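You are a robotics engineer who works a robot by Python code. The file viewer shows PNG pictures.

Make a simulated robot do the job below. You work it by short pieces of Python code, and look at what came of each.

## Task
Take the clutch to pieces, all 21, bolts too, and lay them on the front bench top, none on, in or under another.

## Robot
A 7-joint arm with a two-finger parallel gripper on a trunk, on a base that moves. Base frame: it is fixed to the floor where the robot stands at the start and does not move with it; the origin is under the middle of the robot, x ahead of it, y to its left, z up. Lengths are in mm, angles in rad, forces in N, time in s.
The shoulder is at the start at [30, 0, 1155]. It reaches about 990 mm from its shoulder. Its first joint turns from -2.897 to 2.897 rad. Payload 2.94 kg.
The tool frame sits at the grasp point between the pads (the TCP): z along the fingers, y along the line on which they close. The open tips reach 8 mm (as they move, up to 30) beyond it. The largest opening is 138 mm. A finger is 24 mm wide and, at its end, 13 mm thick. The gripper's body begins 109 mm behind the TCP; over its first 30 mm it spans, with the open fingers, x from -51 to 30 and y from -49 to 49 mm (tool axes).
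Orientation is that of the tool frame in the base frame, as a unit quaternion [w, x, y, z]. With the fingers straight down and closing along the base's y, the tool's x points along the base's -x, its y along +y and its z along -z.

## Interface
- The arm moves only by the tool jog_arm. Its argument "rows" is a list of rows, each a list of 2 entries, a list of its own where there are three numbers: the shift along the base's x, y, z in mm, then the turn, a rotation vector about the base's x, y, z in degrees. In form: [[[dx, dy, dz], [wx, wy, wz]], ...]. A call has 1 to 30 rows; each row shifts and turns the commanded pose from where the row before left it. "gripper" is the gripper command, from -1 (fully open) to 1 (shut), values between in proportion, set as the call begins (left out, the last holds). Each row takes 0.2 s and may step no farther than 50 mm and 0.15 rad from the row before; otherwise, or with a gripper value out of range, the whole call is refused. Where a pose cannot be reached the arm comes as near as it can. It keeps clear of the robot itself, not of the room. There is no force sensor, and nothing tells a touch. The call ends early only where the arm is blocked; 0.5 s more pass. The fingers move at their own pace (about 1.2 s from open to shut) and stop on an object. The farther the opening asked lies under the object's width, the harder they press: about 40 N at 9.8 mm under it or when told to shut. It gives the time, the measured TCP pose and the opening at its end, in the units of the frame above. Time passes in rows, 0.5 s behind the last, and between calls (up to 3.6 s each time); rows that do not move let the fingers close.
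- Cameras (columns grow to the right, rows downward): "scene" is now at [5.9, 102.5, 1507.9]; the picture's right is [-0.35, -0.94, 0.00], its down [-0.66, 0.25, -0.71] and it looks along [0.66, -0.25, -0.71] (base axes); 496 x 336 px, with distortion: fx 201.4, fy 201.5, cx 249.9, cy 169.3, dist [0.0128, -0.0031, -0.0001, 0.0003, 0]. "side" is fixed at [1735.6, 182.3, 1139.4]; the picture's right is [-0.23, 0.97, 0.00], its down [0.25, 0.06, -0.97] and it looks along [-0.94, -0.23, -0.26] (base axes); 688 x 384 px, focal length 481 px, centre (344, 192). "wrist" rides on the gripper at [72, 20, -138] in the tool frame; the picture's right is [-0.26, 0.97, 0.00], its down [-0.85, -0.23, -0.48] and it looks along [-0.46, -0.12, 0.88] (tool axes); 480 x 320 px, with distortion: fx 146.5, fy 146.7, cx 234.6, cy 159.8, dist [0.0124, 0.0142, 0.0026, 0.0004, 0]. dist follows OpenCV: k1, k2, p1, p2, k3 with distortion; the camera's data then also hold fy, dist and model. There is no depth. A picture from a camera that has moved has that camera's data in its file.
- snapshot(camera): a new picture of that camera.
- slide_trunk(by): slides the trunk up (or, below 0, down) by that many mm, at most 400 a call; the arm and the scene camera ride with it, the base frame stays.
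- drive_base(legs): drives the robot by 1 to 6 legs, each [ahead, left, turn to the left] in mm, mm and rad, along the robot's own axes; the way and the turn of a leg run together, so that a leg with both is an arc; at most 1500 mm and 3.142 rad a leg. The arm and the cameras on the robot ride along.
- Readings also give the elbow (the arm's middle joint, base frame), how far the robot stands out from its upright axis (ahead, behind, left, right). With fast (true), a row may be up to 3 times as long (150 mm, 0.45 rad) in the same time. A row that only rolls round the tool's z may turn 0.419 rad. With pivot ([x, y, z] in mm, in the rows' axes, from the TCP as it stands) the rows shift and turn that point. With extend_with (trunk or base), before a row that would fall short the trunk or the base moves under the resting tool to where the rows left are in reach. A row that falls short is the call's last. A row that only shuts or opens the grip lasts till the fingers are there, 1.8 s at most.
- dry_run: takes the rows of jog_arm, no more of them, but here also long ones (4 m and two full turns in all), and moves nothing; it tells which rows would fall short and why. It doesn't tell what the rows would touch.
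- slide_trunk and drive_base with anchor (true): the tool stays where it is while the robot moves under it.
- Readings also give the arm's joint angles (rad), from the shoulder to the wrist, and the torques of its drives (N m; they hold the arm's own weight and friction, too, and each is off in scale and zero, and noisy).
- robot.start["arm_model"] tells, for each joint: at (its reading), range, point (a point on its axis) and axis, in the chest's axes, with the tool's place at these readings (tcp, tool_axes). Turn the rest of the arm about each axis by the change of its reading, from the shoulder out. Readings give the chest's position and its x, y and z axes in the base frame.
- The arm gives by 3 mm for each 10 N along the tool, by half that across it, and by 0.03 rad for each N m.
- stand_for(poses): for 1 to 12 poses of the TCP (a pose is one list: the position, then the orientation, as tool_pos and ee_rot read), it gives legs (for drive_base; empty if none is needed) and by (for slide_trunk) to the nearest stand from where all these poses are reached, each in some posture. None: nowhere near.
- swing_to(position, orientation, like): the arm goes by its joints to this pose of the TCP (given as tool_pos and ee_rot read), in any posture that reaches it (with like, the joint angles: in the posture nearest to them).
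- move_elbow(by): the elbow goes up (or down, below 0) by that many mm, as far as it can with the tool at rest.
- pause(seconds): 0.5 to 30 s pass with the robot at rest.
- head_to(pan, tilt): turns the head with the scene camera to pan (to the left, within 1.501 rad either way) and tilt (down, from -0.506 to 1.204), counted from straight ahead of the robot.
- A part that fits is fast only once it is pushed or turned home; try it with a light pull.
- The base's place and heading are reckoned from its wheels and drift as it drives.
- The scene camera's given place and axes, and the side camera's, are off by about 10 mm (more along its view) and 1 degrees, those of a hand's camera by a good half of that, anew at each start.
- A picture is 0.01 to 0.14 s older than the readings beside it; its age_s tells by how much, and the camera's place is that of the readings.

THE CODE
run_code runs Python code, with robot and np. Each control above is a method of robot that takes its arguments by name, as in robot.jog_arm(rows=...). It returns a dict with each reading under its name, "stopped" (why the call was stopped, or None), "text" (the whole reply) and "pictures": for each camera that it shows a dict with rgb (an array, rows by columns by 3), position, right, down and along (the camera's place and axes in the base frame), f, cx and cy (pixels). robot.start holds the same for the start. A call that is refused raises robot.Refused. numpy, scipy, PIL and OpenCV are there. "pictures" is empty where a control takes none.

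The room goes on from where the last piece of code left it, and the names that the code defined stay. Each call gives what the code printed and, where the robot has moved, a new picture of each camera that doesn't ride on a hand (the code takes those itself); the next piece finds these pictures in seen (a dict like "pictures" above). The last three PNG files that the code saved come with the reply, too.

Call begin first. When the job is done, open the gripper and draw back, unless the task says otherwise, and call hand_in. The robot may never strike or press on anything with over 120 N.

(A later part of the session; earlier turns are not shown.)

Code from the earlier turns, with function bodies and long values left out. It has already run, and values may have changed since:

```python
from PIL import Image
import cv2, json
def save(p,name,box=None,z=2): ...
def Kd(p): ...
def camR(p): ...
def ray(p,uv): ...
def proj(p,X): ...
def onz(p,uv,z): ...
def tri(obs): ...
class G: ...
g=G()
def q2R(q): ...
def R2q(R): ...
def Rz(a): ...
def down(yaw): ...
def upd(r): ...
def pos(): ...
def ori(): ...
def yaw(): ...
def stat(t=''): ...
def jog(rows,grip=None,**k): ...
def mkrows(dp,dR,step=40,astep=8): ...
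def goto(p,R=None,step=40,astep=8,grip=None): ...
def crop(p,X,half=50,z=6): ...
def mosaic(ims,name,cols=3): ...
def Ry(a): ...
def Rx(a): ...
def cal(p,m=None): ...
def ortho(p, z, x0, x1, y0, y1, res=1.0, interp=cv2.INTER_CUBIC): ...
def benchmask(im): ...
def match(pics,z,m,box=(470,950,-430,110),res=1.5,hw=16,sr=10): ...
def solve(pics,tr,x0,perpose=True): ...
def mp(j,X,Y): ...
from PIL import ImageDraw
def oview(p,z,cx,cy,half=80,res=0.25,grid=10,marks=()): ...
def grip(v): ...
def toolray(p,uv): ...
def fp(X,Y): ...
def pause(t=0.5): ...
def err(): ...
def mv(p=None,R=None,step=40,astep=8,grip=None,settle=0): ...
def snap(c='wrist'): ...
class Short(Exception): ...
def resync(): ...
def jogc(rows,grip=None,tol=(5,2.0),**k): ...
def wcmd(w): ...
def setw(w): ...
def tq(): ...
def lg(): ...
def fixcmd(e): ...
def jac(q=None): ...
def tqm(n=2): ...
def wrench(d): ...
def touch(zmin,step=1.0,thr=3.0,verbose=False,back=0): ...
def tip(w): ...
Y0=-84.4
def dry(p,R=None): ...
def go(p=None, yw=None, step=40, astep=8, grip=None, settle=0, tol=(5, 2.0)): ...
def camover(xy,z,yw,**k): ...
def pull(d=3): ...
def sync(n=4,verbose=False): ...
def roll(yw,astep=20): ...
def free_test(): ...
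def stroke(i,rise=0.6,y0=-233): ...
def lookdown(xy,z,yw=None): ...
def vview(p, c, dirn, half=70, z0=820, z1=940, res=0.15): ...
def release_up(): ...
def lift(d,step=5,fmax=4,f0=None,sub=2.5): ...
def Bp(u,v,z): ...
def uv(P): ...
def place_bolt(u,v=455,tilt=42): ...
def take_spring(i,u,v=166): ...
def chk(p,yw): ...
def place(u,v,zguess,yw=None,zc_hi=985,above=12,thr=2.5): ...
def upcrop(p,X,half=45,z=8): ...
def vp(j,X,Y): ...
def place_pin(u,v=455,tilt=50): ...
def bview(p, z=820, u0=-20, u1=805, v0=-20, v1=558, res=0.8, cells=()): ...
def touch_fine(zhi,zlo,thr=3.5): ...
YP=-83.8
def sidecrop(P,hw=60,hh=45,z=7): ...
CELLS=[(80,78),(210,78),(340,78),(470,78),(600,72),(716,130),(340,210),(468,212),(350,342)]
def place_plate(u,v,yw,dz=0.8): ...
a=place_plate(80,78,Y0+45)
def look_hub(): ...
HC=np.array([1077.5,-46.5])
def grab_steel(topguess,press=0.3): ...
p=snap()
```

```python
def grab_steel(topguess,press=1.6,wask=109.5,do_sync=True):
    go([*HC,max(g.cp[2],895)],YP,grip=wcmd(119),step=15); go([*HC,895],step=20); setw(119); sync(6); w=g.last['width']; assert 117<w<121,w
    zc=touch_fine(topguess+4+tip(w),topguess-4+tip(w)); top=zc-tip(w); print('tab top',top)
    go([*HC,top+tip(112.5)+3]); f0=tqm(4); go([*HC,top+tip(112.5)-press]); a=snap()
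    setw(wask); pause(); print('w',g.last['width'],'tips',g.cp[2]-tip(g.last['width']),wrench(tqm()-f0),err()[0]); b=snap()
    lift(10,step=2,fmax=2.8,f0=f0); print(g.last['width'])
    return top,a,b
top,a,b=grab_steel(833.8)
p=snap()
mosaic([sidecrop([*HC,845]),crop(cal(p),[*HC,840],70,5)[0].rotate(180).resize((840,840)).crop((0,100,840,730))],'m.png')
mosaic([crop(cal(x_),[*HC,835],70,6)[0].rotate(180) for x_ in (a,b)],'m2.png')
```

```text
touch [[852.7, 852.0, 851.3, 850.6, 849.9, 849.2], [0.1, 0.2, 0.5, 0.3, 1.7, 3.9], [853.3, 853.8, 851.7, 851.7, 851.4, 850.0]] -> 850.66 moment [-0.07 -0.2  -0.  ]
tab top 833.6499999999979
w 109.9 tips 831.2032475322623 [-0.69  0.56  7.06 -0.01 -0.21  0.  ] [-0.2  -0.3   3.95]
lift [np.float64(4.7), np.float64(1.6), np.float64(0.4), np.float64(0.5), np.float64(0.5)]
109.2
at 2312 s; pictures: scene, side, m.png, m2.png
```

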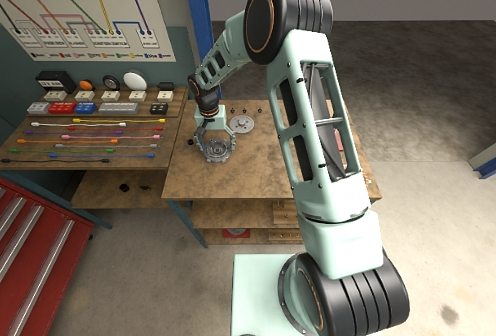

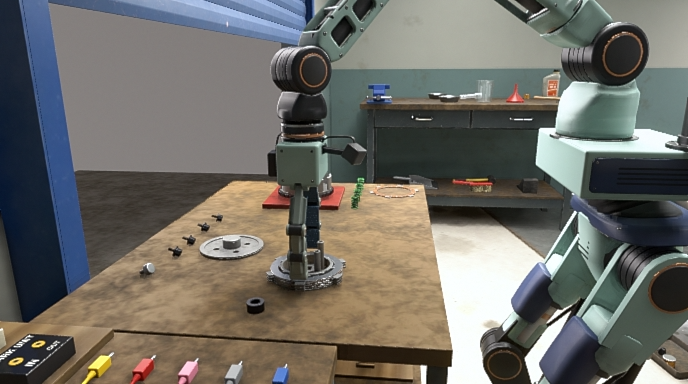

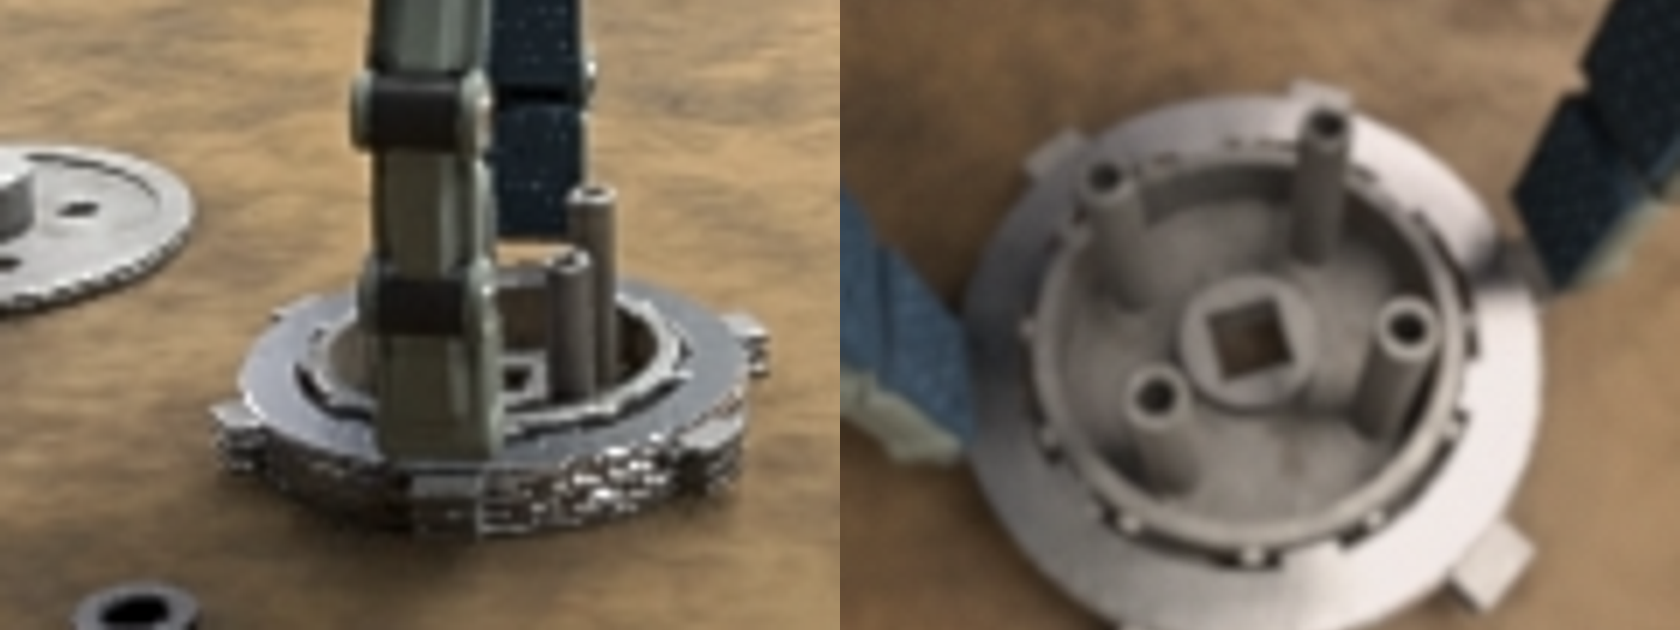

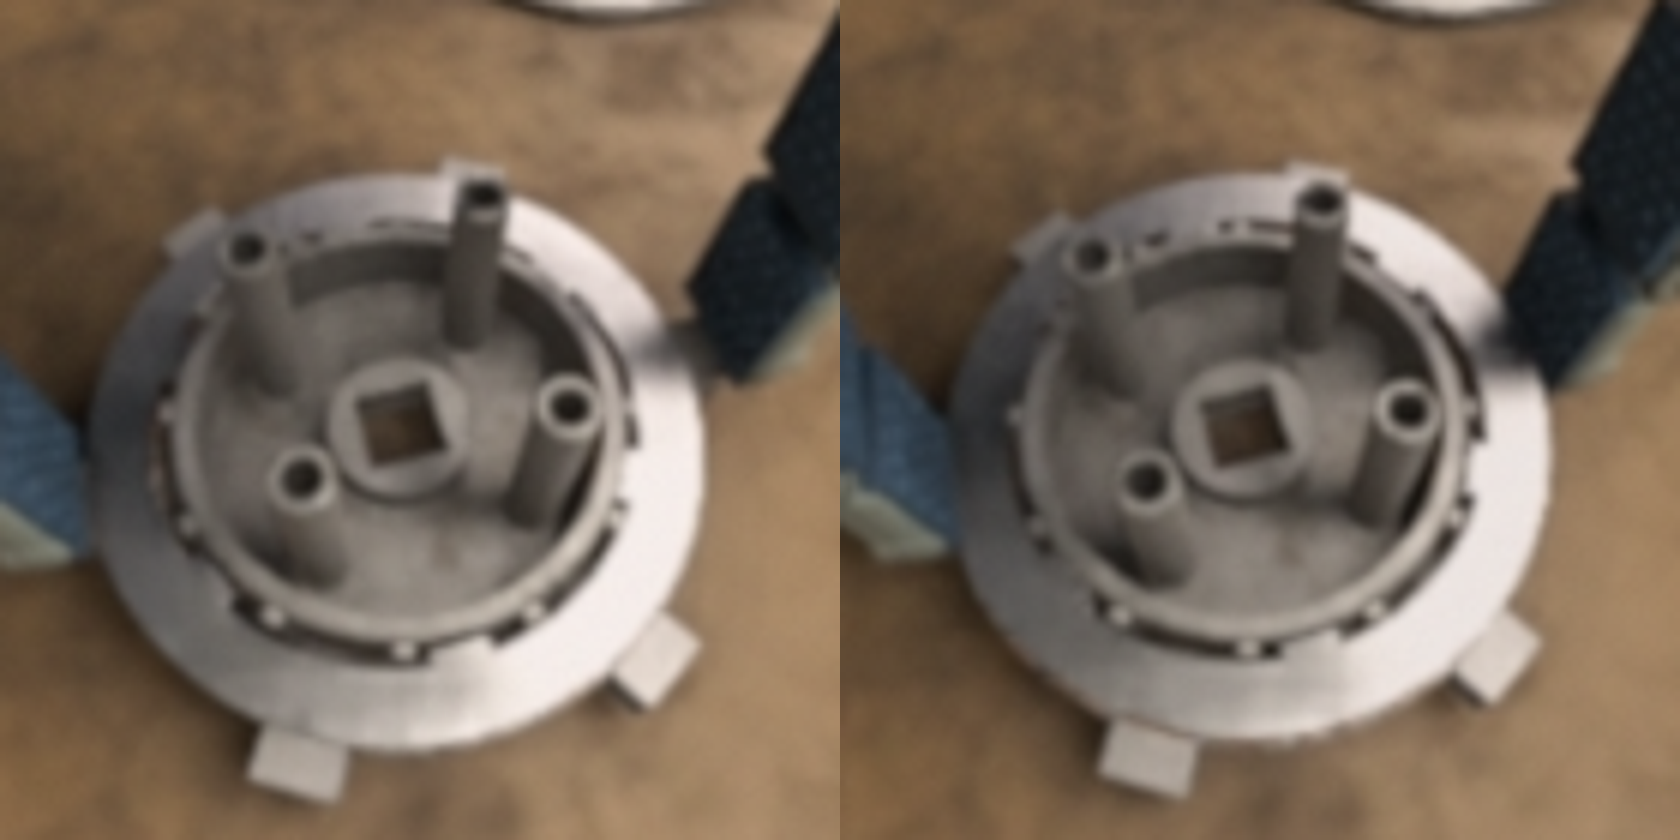

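```python
def tview(p,ztool,half=70,res=0.16,circles=()):
    # rectify on a plane square to the tool, ztool beyond the TCP; up = -x tool, right = -y tool
    q=cal(p); xs=np.arange(-half,half,res); X,Y=np.meshgrid(xs,-xs,indexing='ij')
    P=p['tR'].apply(np.stack([X,Y,np.full_like(X,ztool)],-1).reshape(-1,3))+p['tp']
    K,d=Kd(q); Xc=(P-q['position'])@camR(q); a=Xc[:,0]/Xc[:,2]; b=Xc[:,1]/Xc[:,2]; r2=a*a+b*b; f=1+d[0]*r2+d[1]*r2*r2
    u=K[0,0]*(a*f+2*d[2]*a*b+d[3]*(r2+2*a*a))+K[0,2]; v=K[1,1]*(b*f+d[2]*(r2+2*b*b)+2*d[3]*a*b)+K[1,2]
    im=Image.fromarray(cv2.remap(p['rgb'],u.reshape(X.shape).astype(np.float32),v.reshape(X.shape).astype(np.float32),cv2.INTER_CUBIC)); dr=ImageDraw.Draw(im)
    t=lambda x_:(half+x_)/res
    for sg in (-1,1): dr.line([(t(sg*p['w']/2),t(-12)),(t(sg*p['w']/2),t(12))],fill='red')
    for r_ in circles: dr.ellipse([t(-r_),t(-r_),t(r_),t(r_)],outline='cyan')
    return im
mosaic([tview(x_,tip(x_['w'])-1.3,circles=(0.5,55)) for x_ in (a,b)],'m.png')
print(a['w'],b['w'])
```

```text
118.8 109.9
at 2312 s; pictures: m.png
```

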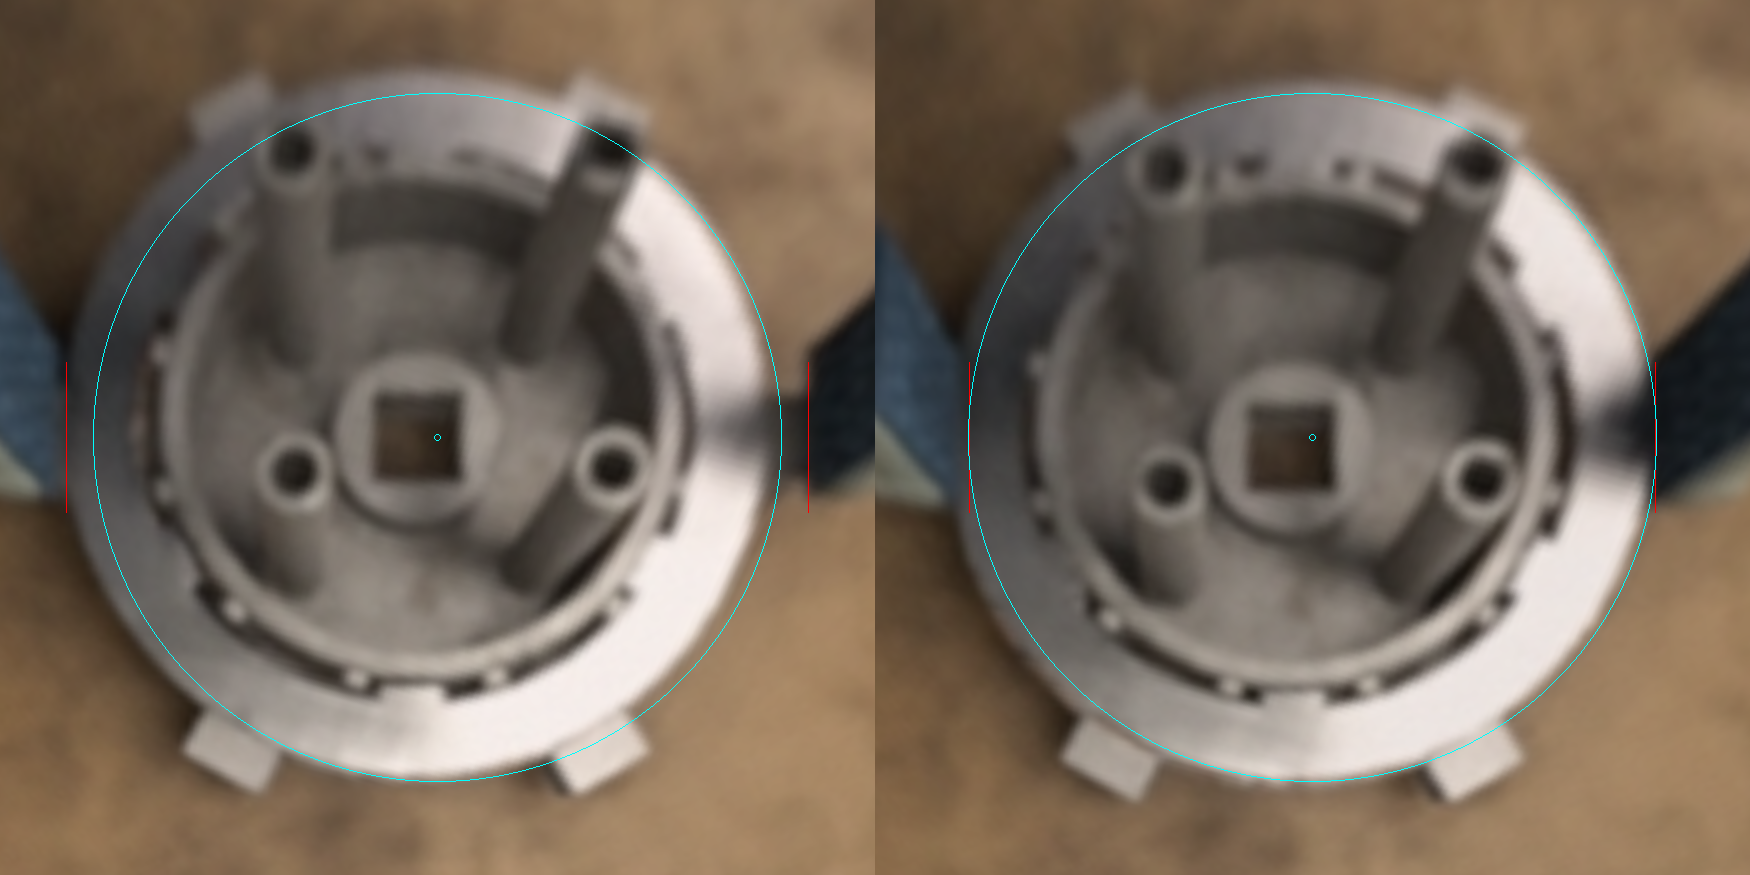

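```python
go([*HC,880],YP); setw(120)
HC=HC+down(YP).apply([0,2.3,0])[:2]; print(HC)
go([*HC,895]); sync(6,True); go([*HC,838+tip(120)],step=8,settle=0.5); p=snap(); print(err())
tview(p,p['cp'][2]-835,circles=(0.5,56,63.4)).save('o.png')
```

```text
[1079.79  -46.25]
sync [-0.19 -0.43  0.65 -0.12  0.18  0.02]
(array([ 0.61,  1.15, -2.19]), array([-0.17,  0.15,  0.12]))
at 2323 s; pictures: scene, side, o.png
```

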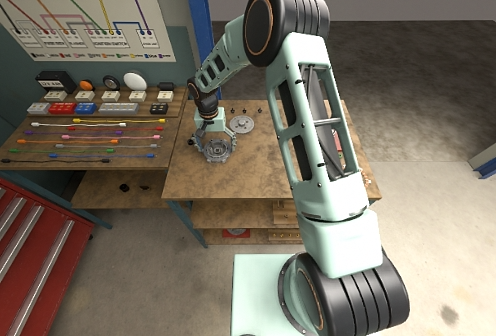

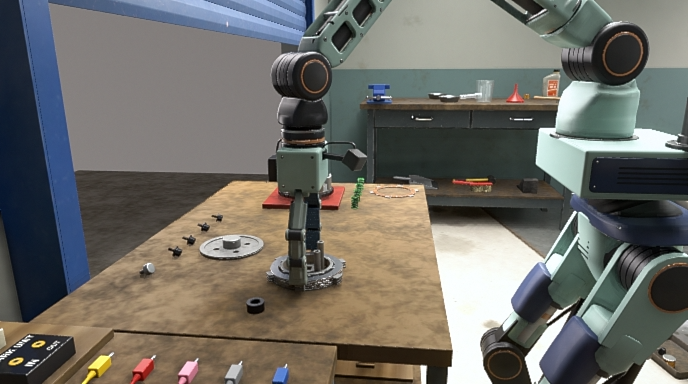

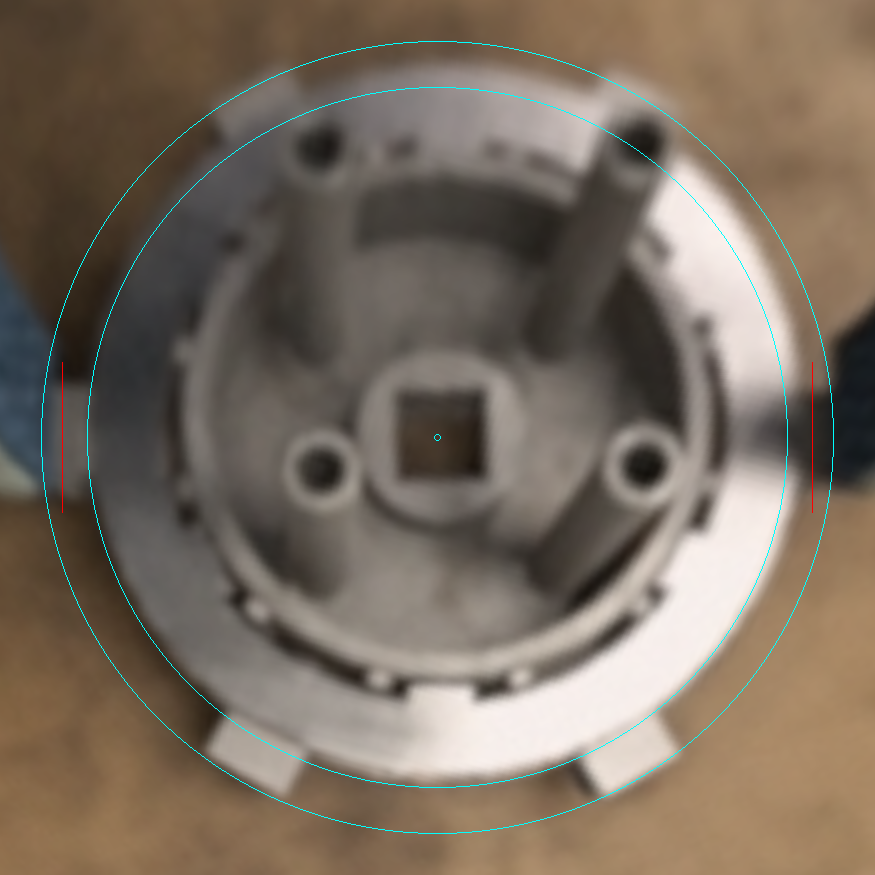

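```python
HC=HC+down(YP).apply([-1.3,-0.9,0])[:2]
go([*HC,840+tip(120)]); w=g.last['width']
zc=touch_fine(837.5+tip(w),829+tip(w)); top=zc-tip(w); print('tab top',top); a=snap()
go([*HC,top+tip(112)+3]); f0=tqm(4); go([*HC,top+tip(112)-1.2])
setw(108.5); pause(); print('w',g.last['width'],'tips',g.cp[2]-tip(g.last['width']),wrench(tqm()-f0),err()[0]); b=snap()
lift(10,step=2,fmax=2.8,f0=f0); print(g.last['width'])
mosaic([tview(x_,tip(x_['w'])-1.3,circles=(0.5,56)) for x_ in (a,b)],'m.png')
sidecrop([*HC,845]).save('s.png')
```

```text
touch [[852.7, 852.0, 851.3, 850.6, 849.9, 849.2], [-0.2, 0.1, 0.4, 1.6, 2.1, 3.8], [851.1, 851.1, 850.8, 850.6, 850.6, 850.3]] -> 850.87 moment [0.11 0.06 0.01]
tab top 834.2499999999982
w 109.0 tips 832.0869318076052 [1.15 0.18 6.92 0.17 0.04 0.01] [ 2.07 -0.26  3.39]
lift [np.float64(3.5), np.float64(0.7), np.float64(0.5), np.float64(0.7), np.float64(0.7)]
107.7
at 2346 s; pictures: scene, side, m.png, s.png
```

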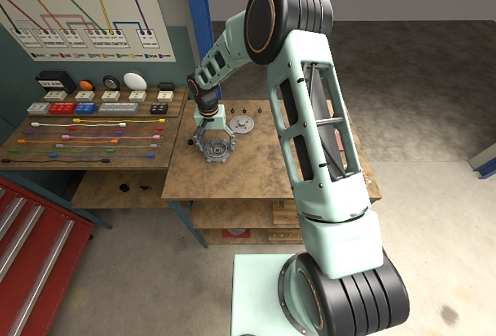

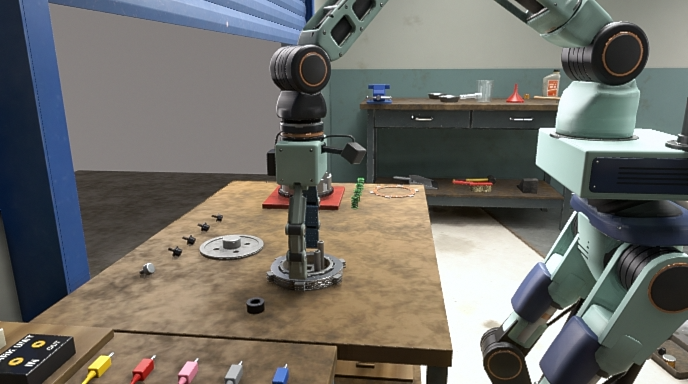

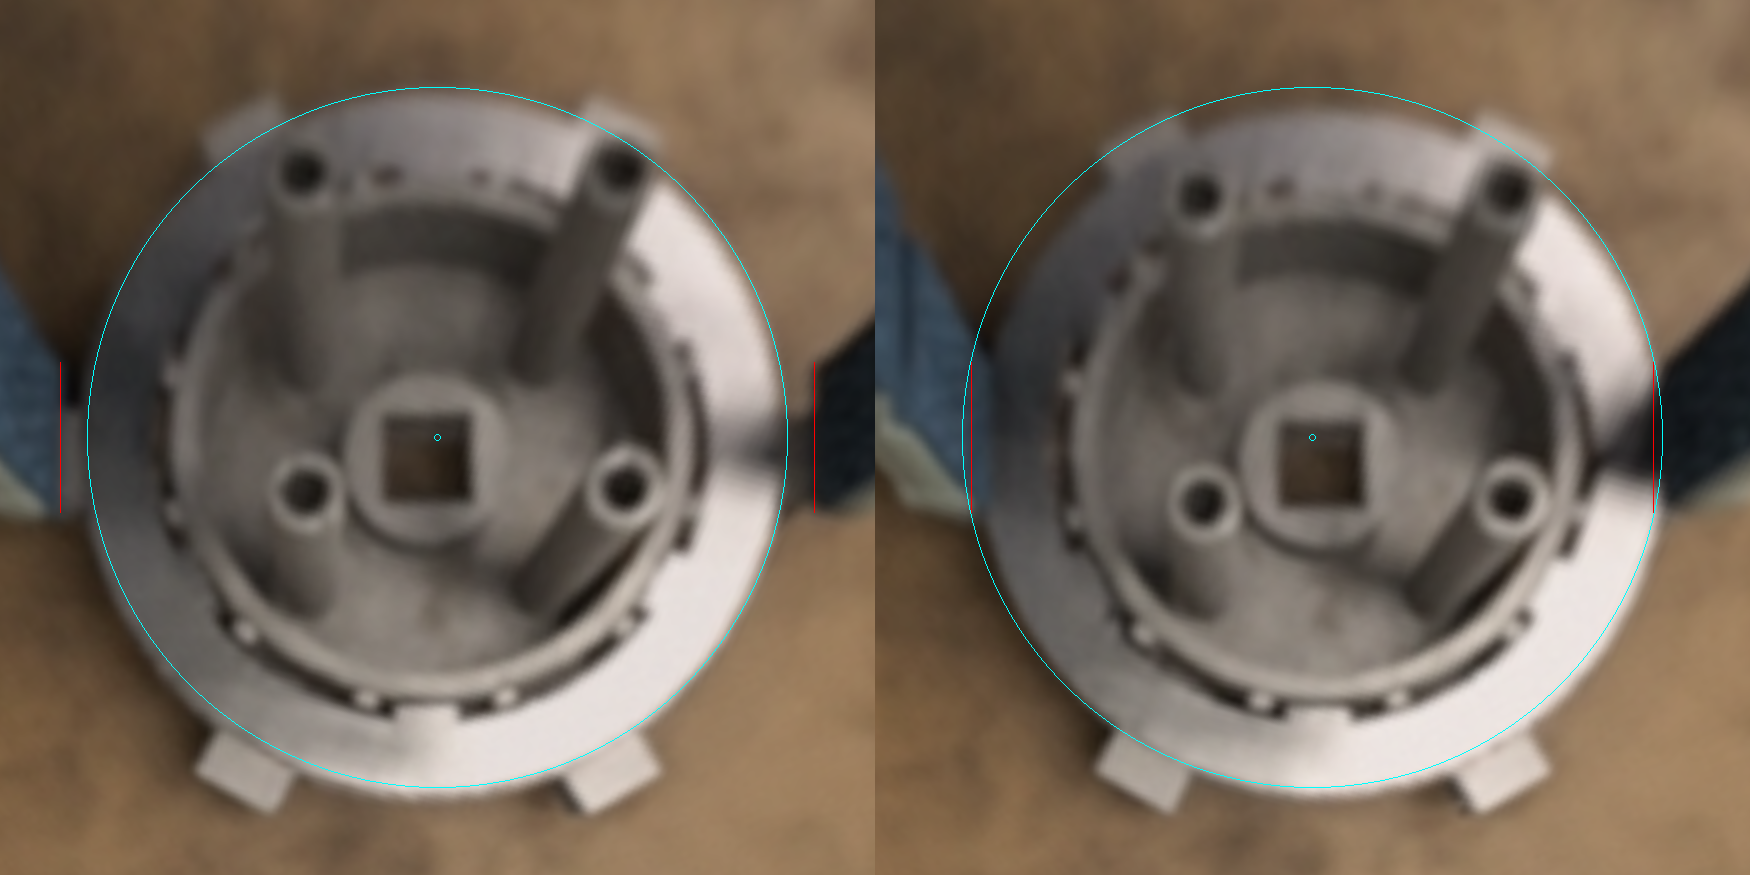

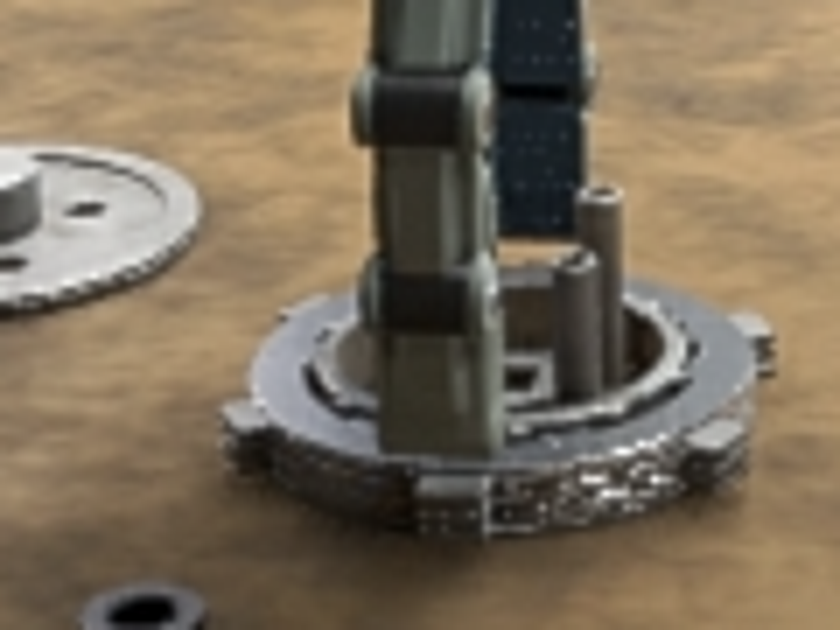

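```python
HC=HC+down(YP).apply([1.0,0.3,0])[:2]
YS=YP+30
def steel_ref(guess):
    go([*HC,max(895,g.cp[2])],YS,step=15); setw(100); go([*HC,895],step=15); sync(6); w=g.last['width']; assert 98<w<102
    zc=touch_fine(guess+3.5+tip(w),guess-4+tip(w)); top=zc-tip(w); go([*HC,zc+4]); print('steel top',top); return top
def steel_try(top,d,wask=106):
    setw(121); assert g.last['width']>119
    go([*HC,top+tip(112)+3]); f0=tqm(3); go([*HC,top+tip(112)-d]); pause()
    setw(wask); pause(); w=g.last['width']; f=wrench(tqm()-f0); print('d',d,'w',w,'f',f[:3],err()[0])
    go(g.cp+[0,0,2],step=1); go(g.cp+[0,0,5],step=1.5,settle=0.5); w=g.last['width']; print('   lifted w',w,wrench(tqm()-f0)[:3])
    return w>109.5
top=steel_ref(835)
for d in (1.6,2.0,2.4,2.8,3.2):
    if steel_try(top,d): break
p=snap()
mosaic([sidecrop([*HC,845]),tview(p,tip(p['w'])-1.3,res=140/840).crop((0,110,840,740))],'m.png')
```

```text
touch [[860.1, 859.4, 858.7, 858.0, 857.3, 856.6], [-0.1, -0.3, 0.5, 1.9, 2.1, 4.2], [860.1, 860.0, 858.4, 858.1, 858.1, 858.0]] -> 858.30 moment [-0.18 -0.02  0.  ]
steel top 835.3499999999979
d 1.6 w 106.9 f [-2.1  -1.37  5.23] [-0.52 -0.69  2.39]
   lifted w 105.9 [-0.19  0.41  0.44]
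d 2.0 w 106.5 f [-0.28  1.33  5.12] [-0.22 -0.89  2.29]
   lifted w 105.7 [-0.12  0.53  0.2 ]
d 2.4 w 106.8 f [-0.66 -0.17  4.94] [-0.12 -0.89  3.39]
   lifted w 105.9 [-0.47  0.58  0.05]
d 2.8 w 106.6 f [-0.35 -0.95  5.48] [ 1.58 -0.19  2.99]
   lifted w 105.9 [-0.41  0.19  0.38]
d 3.2 w 106.8 f [-0.8   0.16  6.32] [0.68 0.21 2.89]
   lifted w 105.8 [-0.38  0.63  0.41]
at 2414 s; pictures: scene, side, m.png
```

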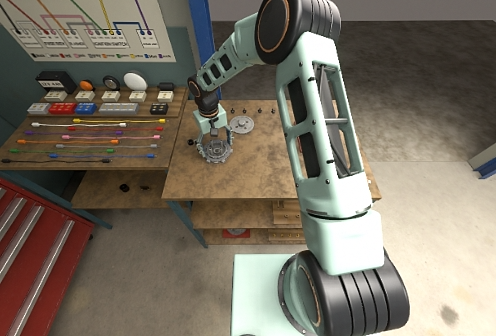

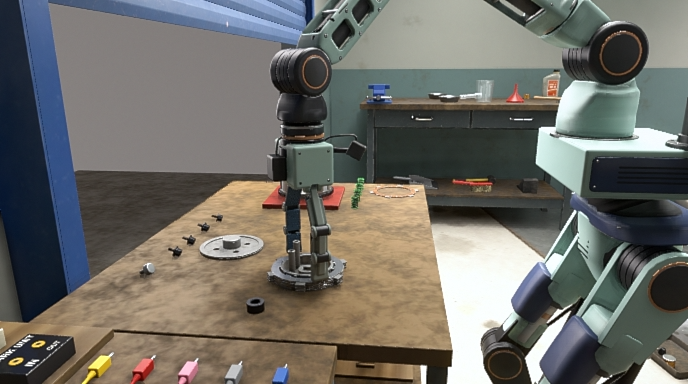

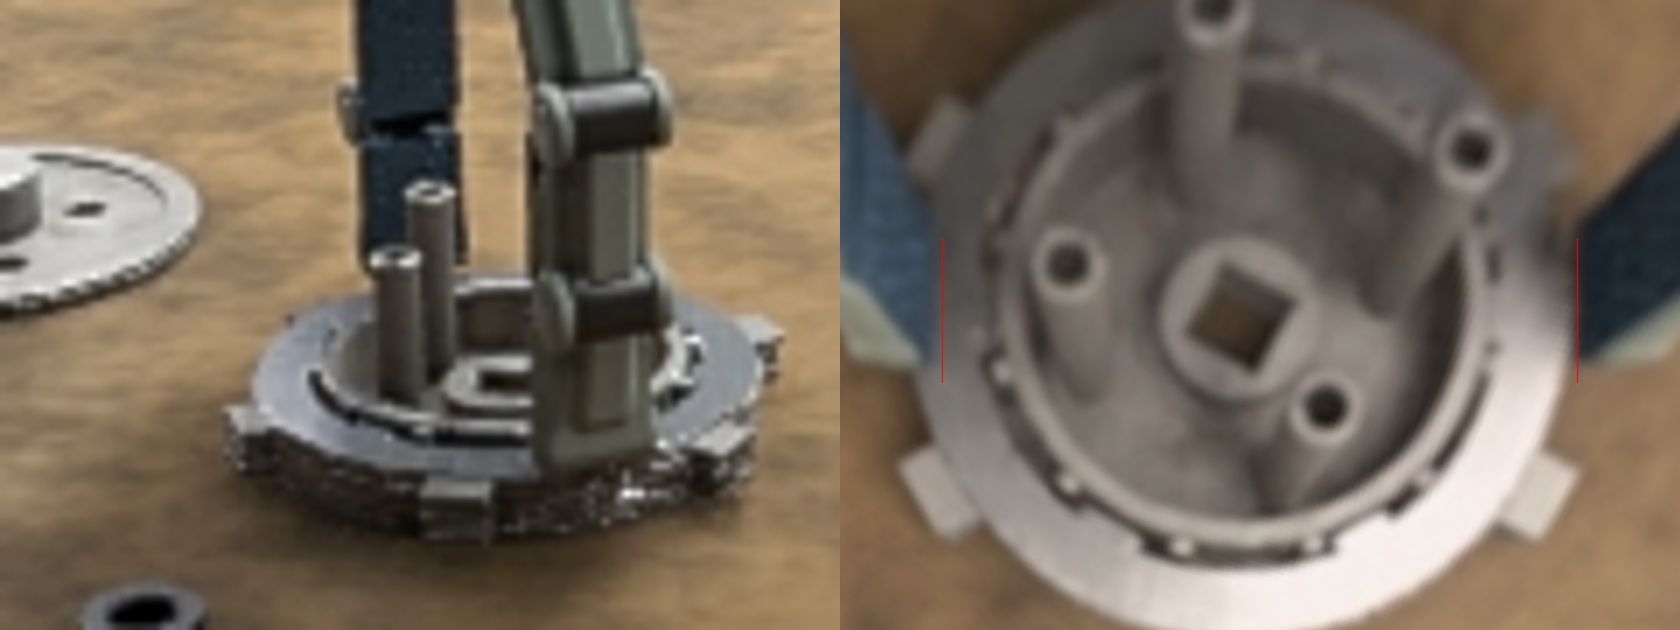

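```python
HC=HC+down(YS).apply([0,2.2,0])[:2]
setw(124); go([*HC,top+tip(112)+3]); f0=tqm(3); zz=touch(top+tip(112)-5.5,step=2.83,thr=3); assert zz is None
a=snap(); setw(108); pause(); w=g.last['width']; print('deep w',w,wrench(tqm()-f0)[:3],err()[0],g.cp[2]-tip(w)); b=snap()
mosaic([tview(x_,x_['cp'][2]-top,circles=(0.5,56)) for x_ in (a,b)],'m.png')
sidecrop([*HC,845]).save('s.png')
```

```text
deep w 112.1 [ 0.75 -0.23  1.88] [ 0.5   1.02 -0.22] 829.8931380974976
at 2423 s; pictures: scene, side, m.png, s.png
```

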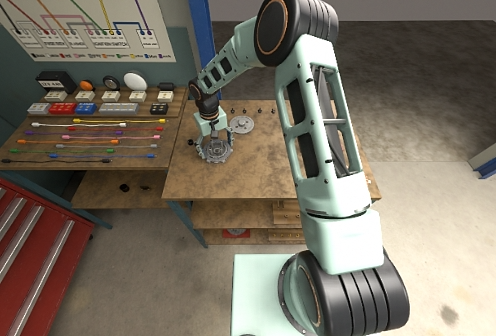

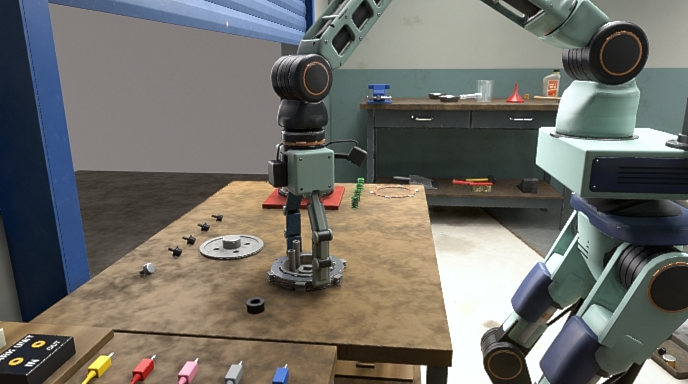

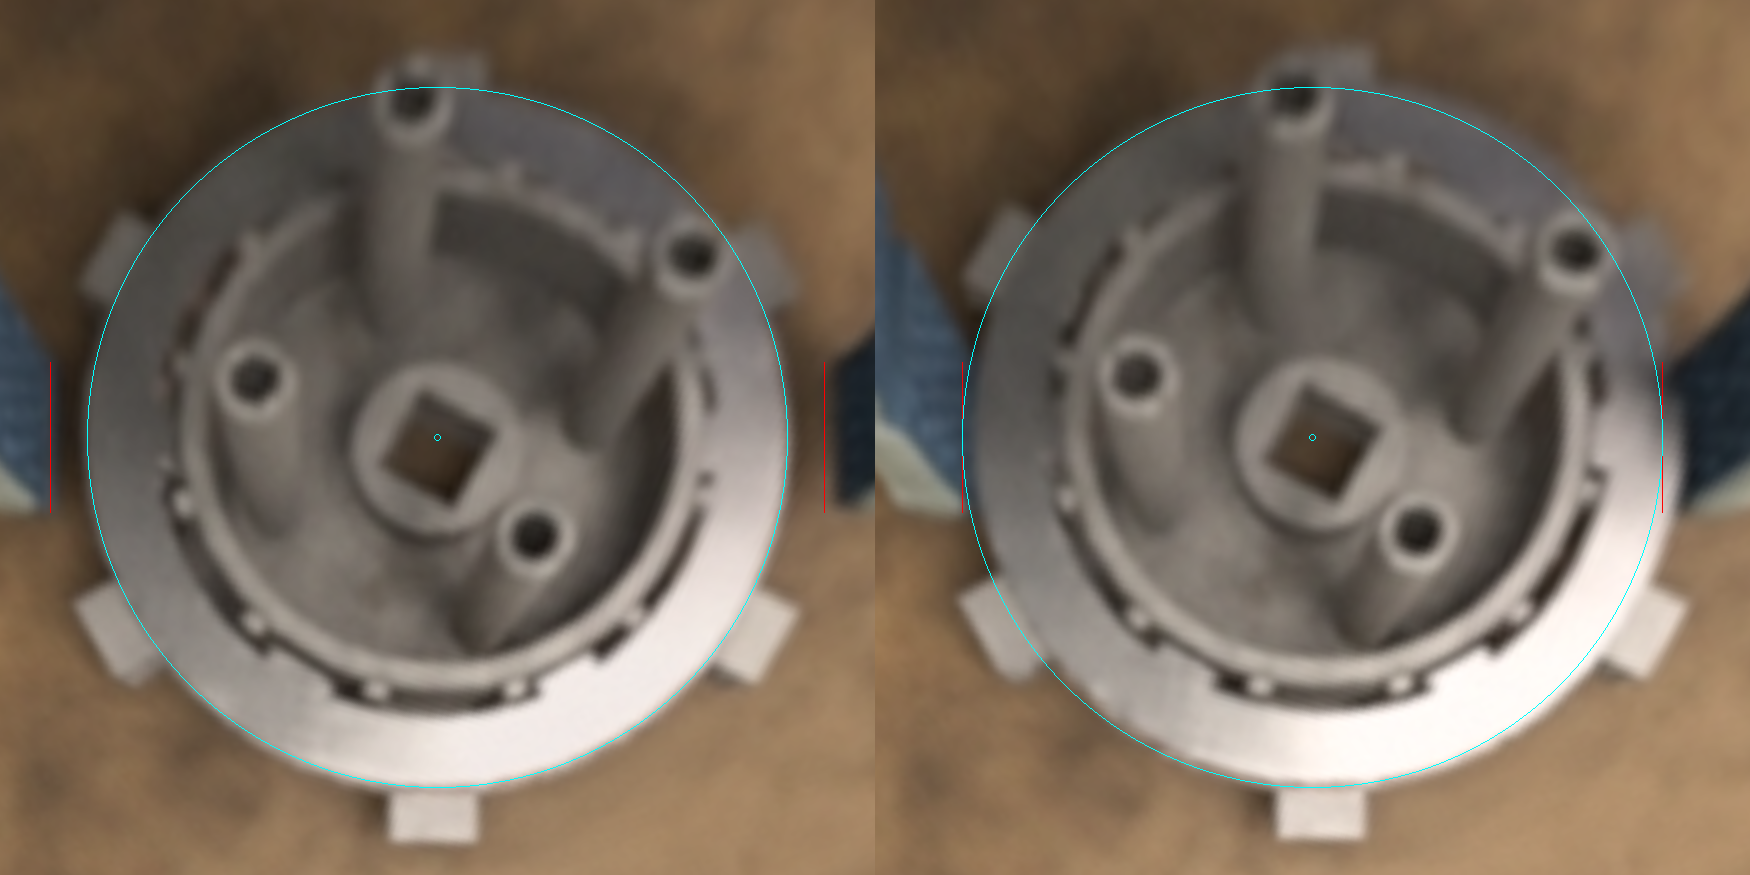

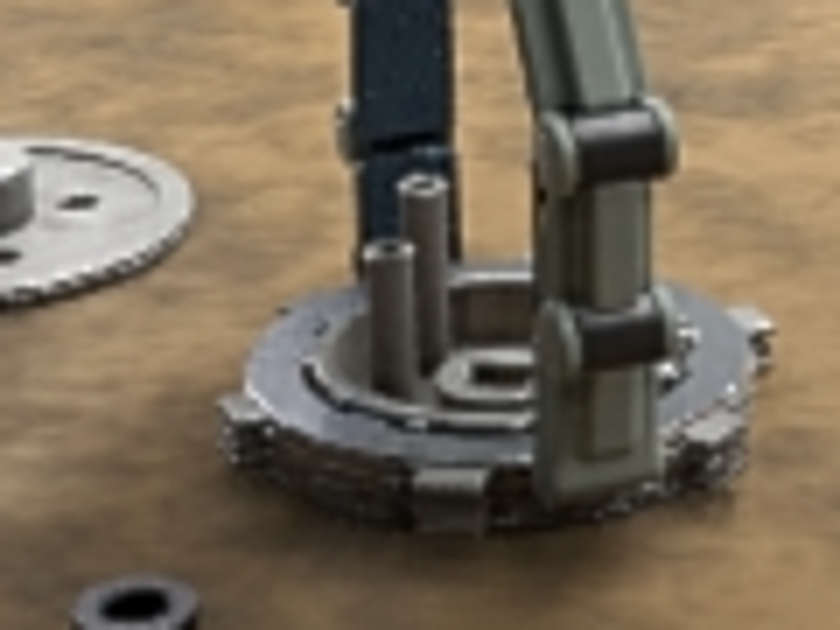

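```python
setw(119); HC=HC+down(YS).apply([-0.5,-2.0,0])[:2]; go([*HC,g.cp[2]])
def centre_deep(top,d=4.2):
    go([*HC,top+tip(112)-d],step=2); setw(111); pause(); w=g.last['width']; b=snap(); setw(116); print('deep',w,g.last['width'],err()[0]); return b
def steel_try(top,d,wask=111):
    go([*HC,top+tip(112)+1.5],step=3); f0=tqm(3); go([*HC,top+tip(112)-d],step=1.5); pause()
    setw(wask); pause(); w=g.last['width']; f=wrench(tqm()-f0); print('d',d,'w',w,'f',f[:3],err()[0]); g.b=snap()
    go(g.cp+[0,0,2],step=0.7); go(g.cp+[0,0,5],step=1,settle=0.5); w=g.last['width']; print('   lifted w',w,wrench(tqm()-f0)[:3])
    return w
a=centre_deep(top,5.5)
steel_try(top,1.3)
p=snap()
mosaic([tview(x_,x_['cp'][2]-top,circles=(0.5,56)) for x_ in (a,g.b)],'m2.png')
mosaic([sidecrop([*HC,845]),tview(p,tip(p['w'])-1.3,res=140/840).crop((0,110,840,740))],'m.png')
```

```text
deep 111.9 116.2 [ 0.02 -1.2  -1.11]
d 1.3 w 111.5 f [1.2  0.52 2.49] [0.22 0.4  0.49]
   lifted w 110.9 [-0.12  0.32  0.03]
at 2435 s; pictures: scene, side, m2.png, m.png
```

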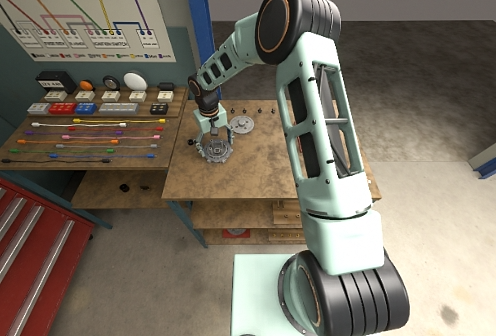

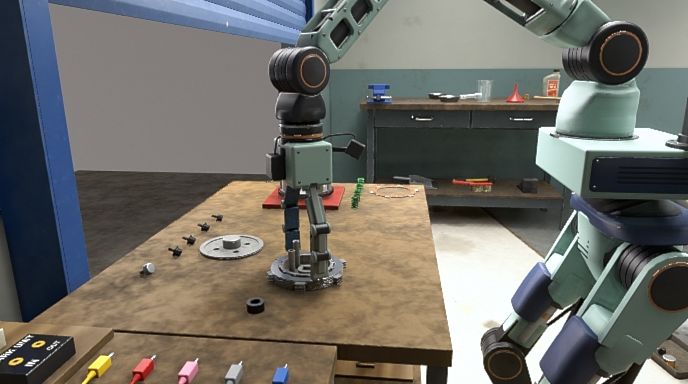

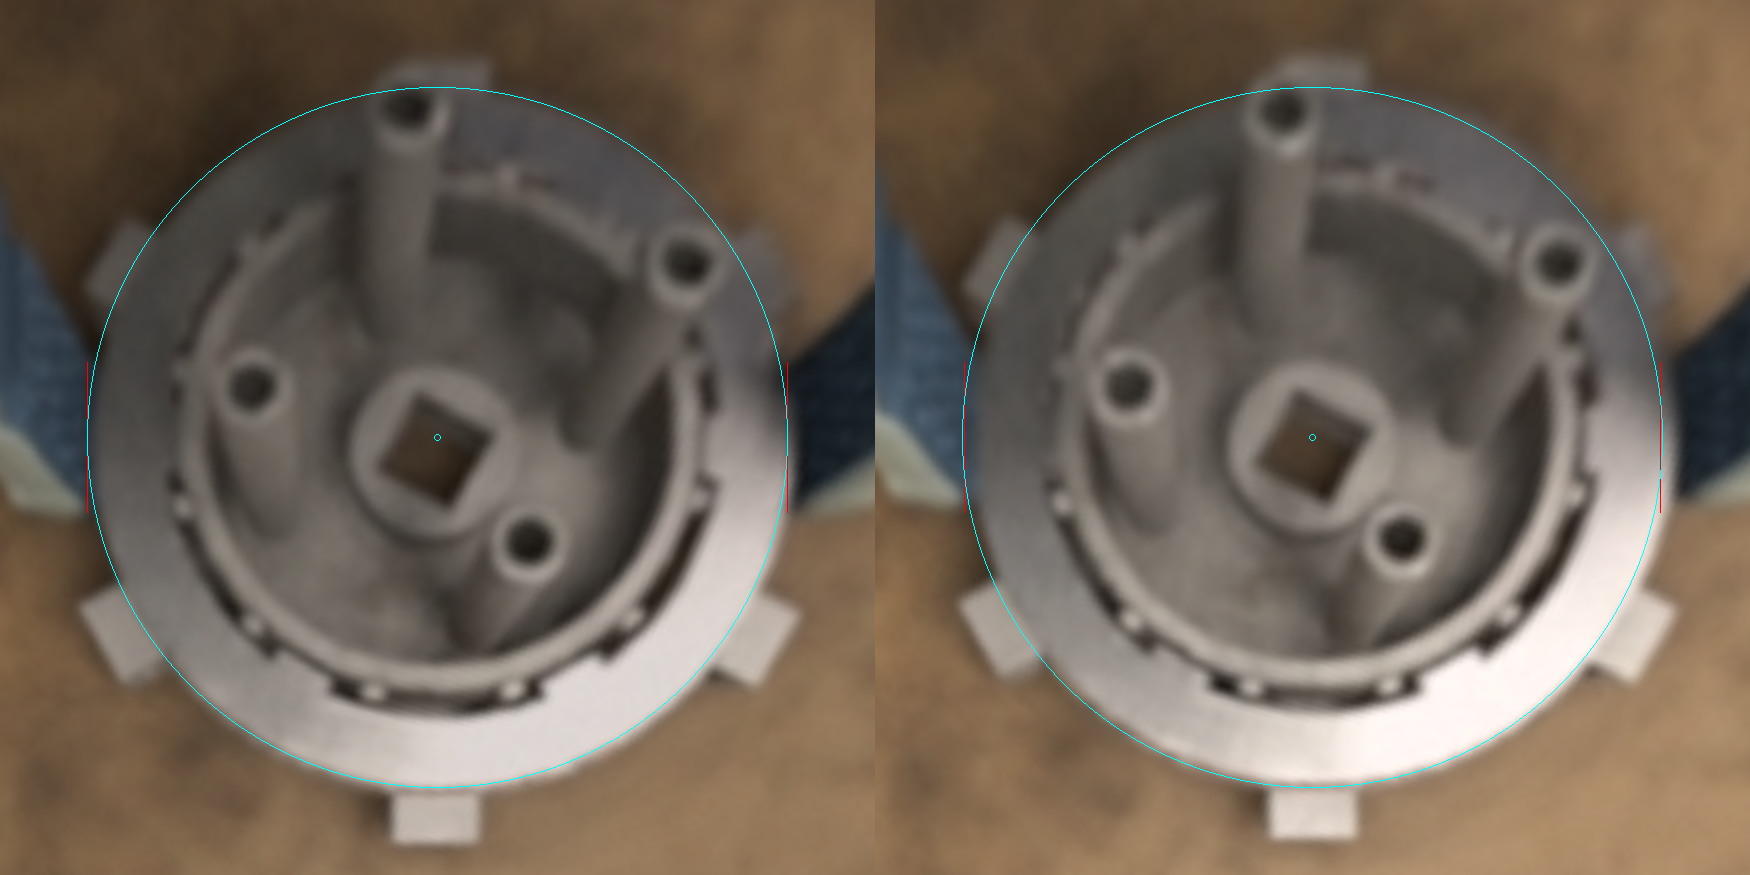

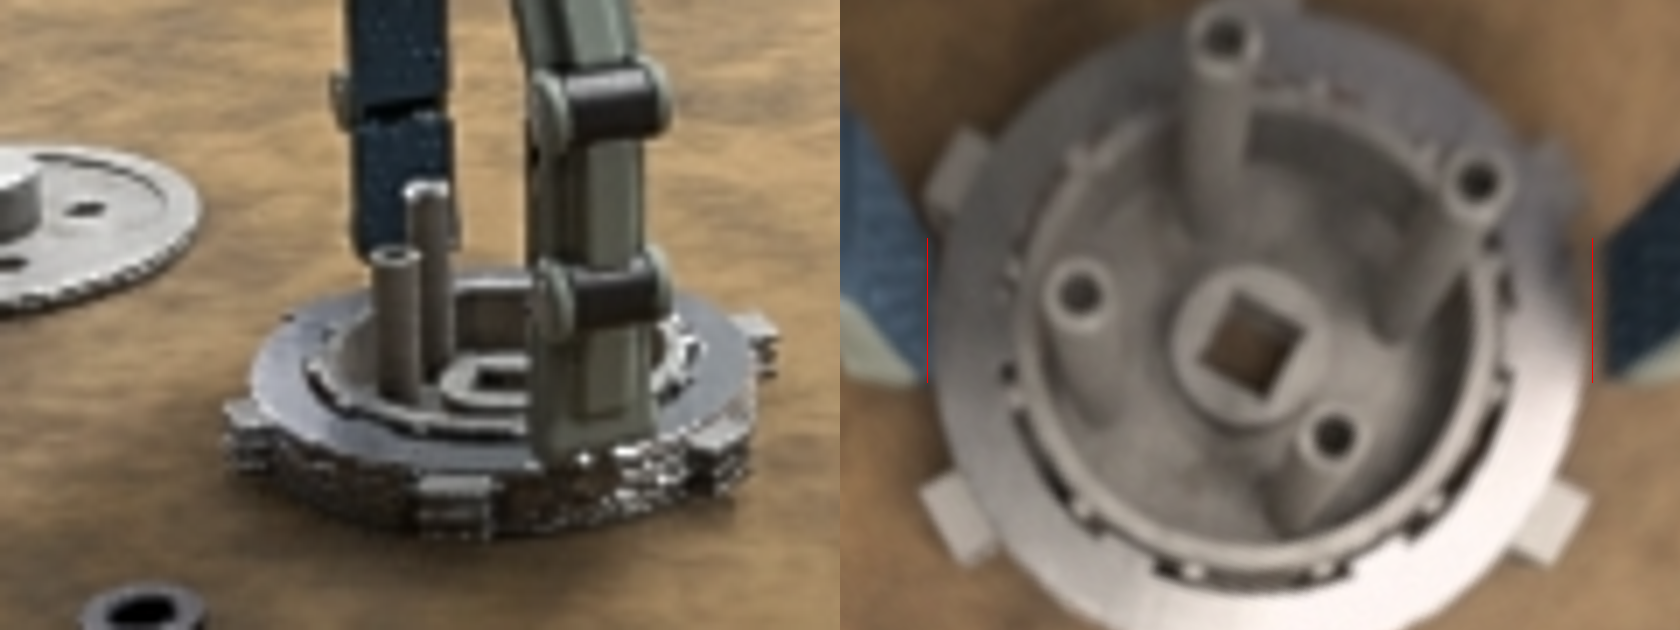

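```python
for d in (1.9,2.4,2.9,3.4,3.9):
    setw(120); go([*HC,top+tip(112)+3]); centre_deep(top,5.5)
    if steel_try(top,d)>111.45: break
p=snap()
mosaic([sidecrop([*HC,845]),tview(p,tip(p['w'])-1.3,res=140/840).crop((0,110,840,740))],'m.png')
```

```text
deep 111.9 115.5 [-0.38  0.2  -0.81]
d 1.9 w 111.9 f [ 1.28 -0.54 -0.12] [0.72 1.9  0.09]
   lifted w 111.9 [-0.31 -0.16 -0.7 ]
at 2449 s; pictures: scene, side, m.png
```

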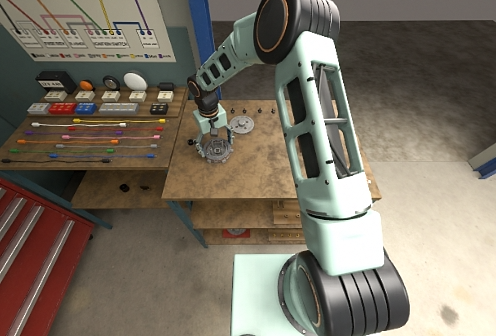

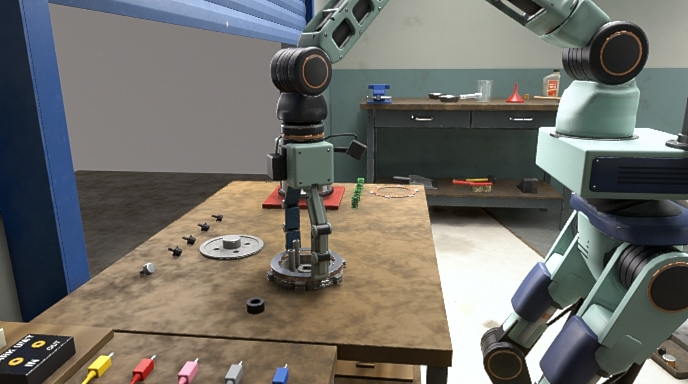

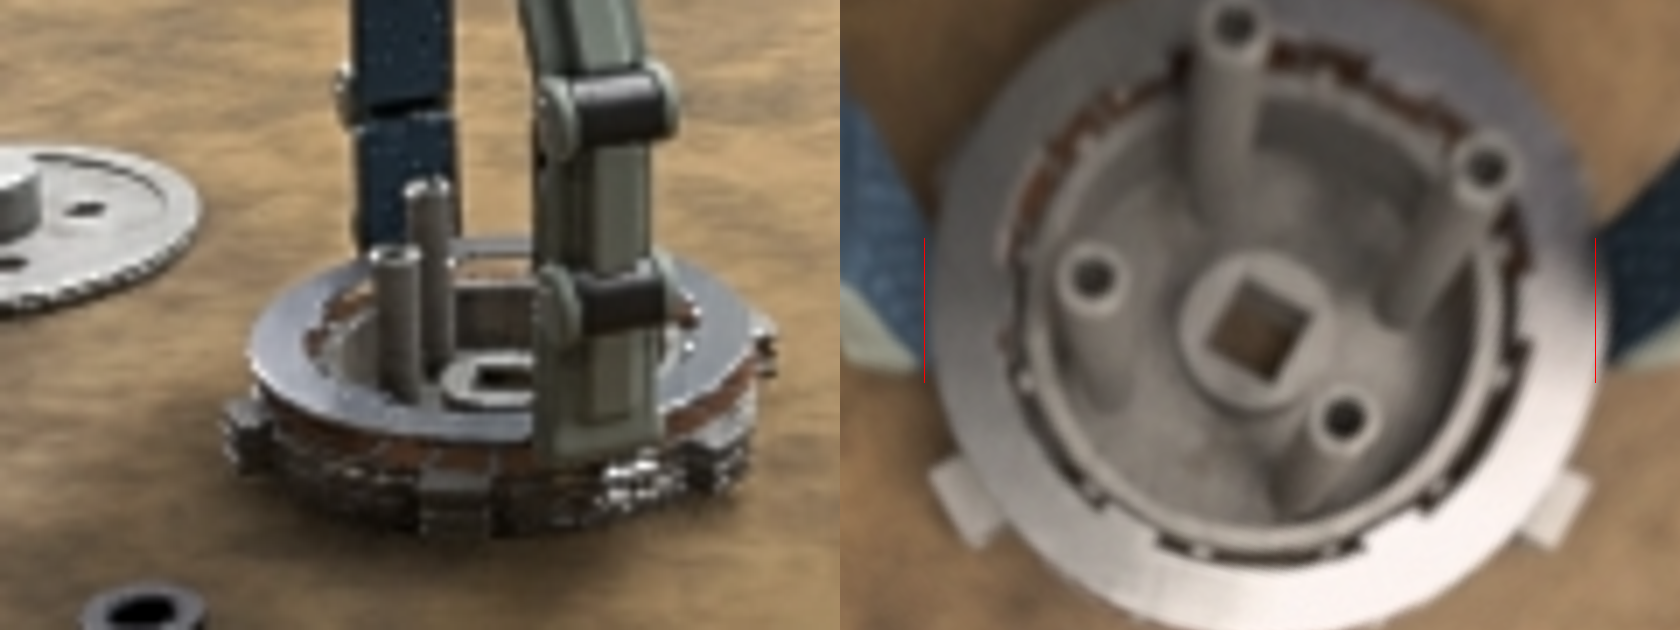

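```python
def carry(u,v,yw,wmin,dz=0.5):
    w=g.last['width']; zt=882+tip(w)
    go(g.cp+[0,0,8],step=1.5); go([g.cp[0],g.cp[1],zt],step=3); assert g.last['width']>wmin,g.last['width']
    chk(Bp(u,v,zt),yw); go(Bp(u,v,zt),yw,step=10,astep=3); assert g.last['width']>wmin,g.last['width']
    sync(2); zg=820+dz+tip(w); go(Bp(u,v,zg+6),step=5); assert g.last['width']>wmin,g.last['width']
    zc=touch(zg-5,step=0.8,thr=2.0); print('contact',None if zc is None else zc-zg,'w',g.last['width']); assert zc is not None
    go([g.cp[0],g.cp[1],zc+0.2]); setw(w+4); setw(min(138,w+10)); go(g.cp+[0,0,20],step=7); go([g.cp[0],g.cp[1],935],settle=0.5)
    return snap()
a=carry(208,76,Y0+45,111.4)
go([*HC,935],YP,grip=-1); sync(4)
go([*HC,890],step=15); p0=snap()
mosaic([bview(cal(a),u0=0,u1=350,v0=-20,v1=330,res=0.4),tview(p0,890-833.5,circles=(0.5,56,63.4))],'m.png')
```

```text
contact -1.093374299941729 w 111.9
at 2492 s; pictures: scene, side, m.png
```

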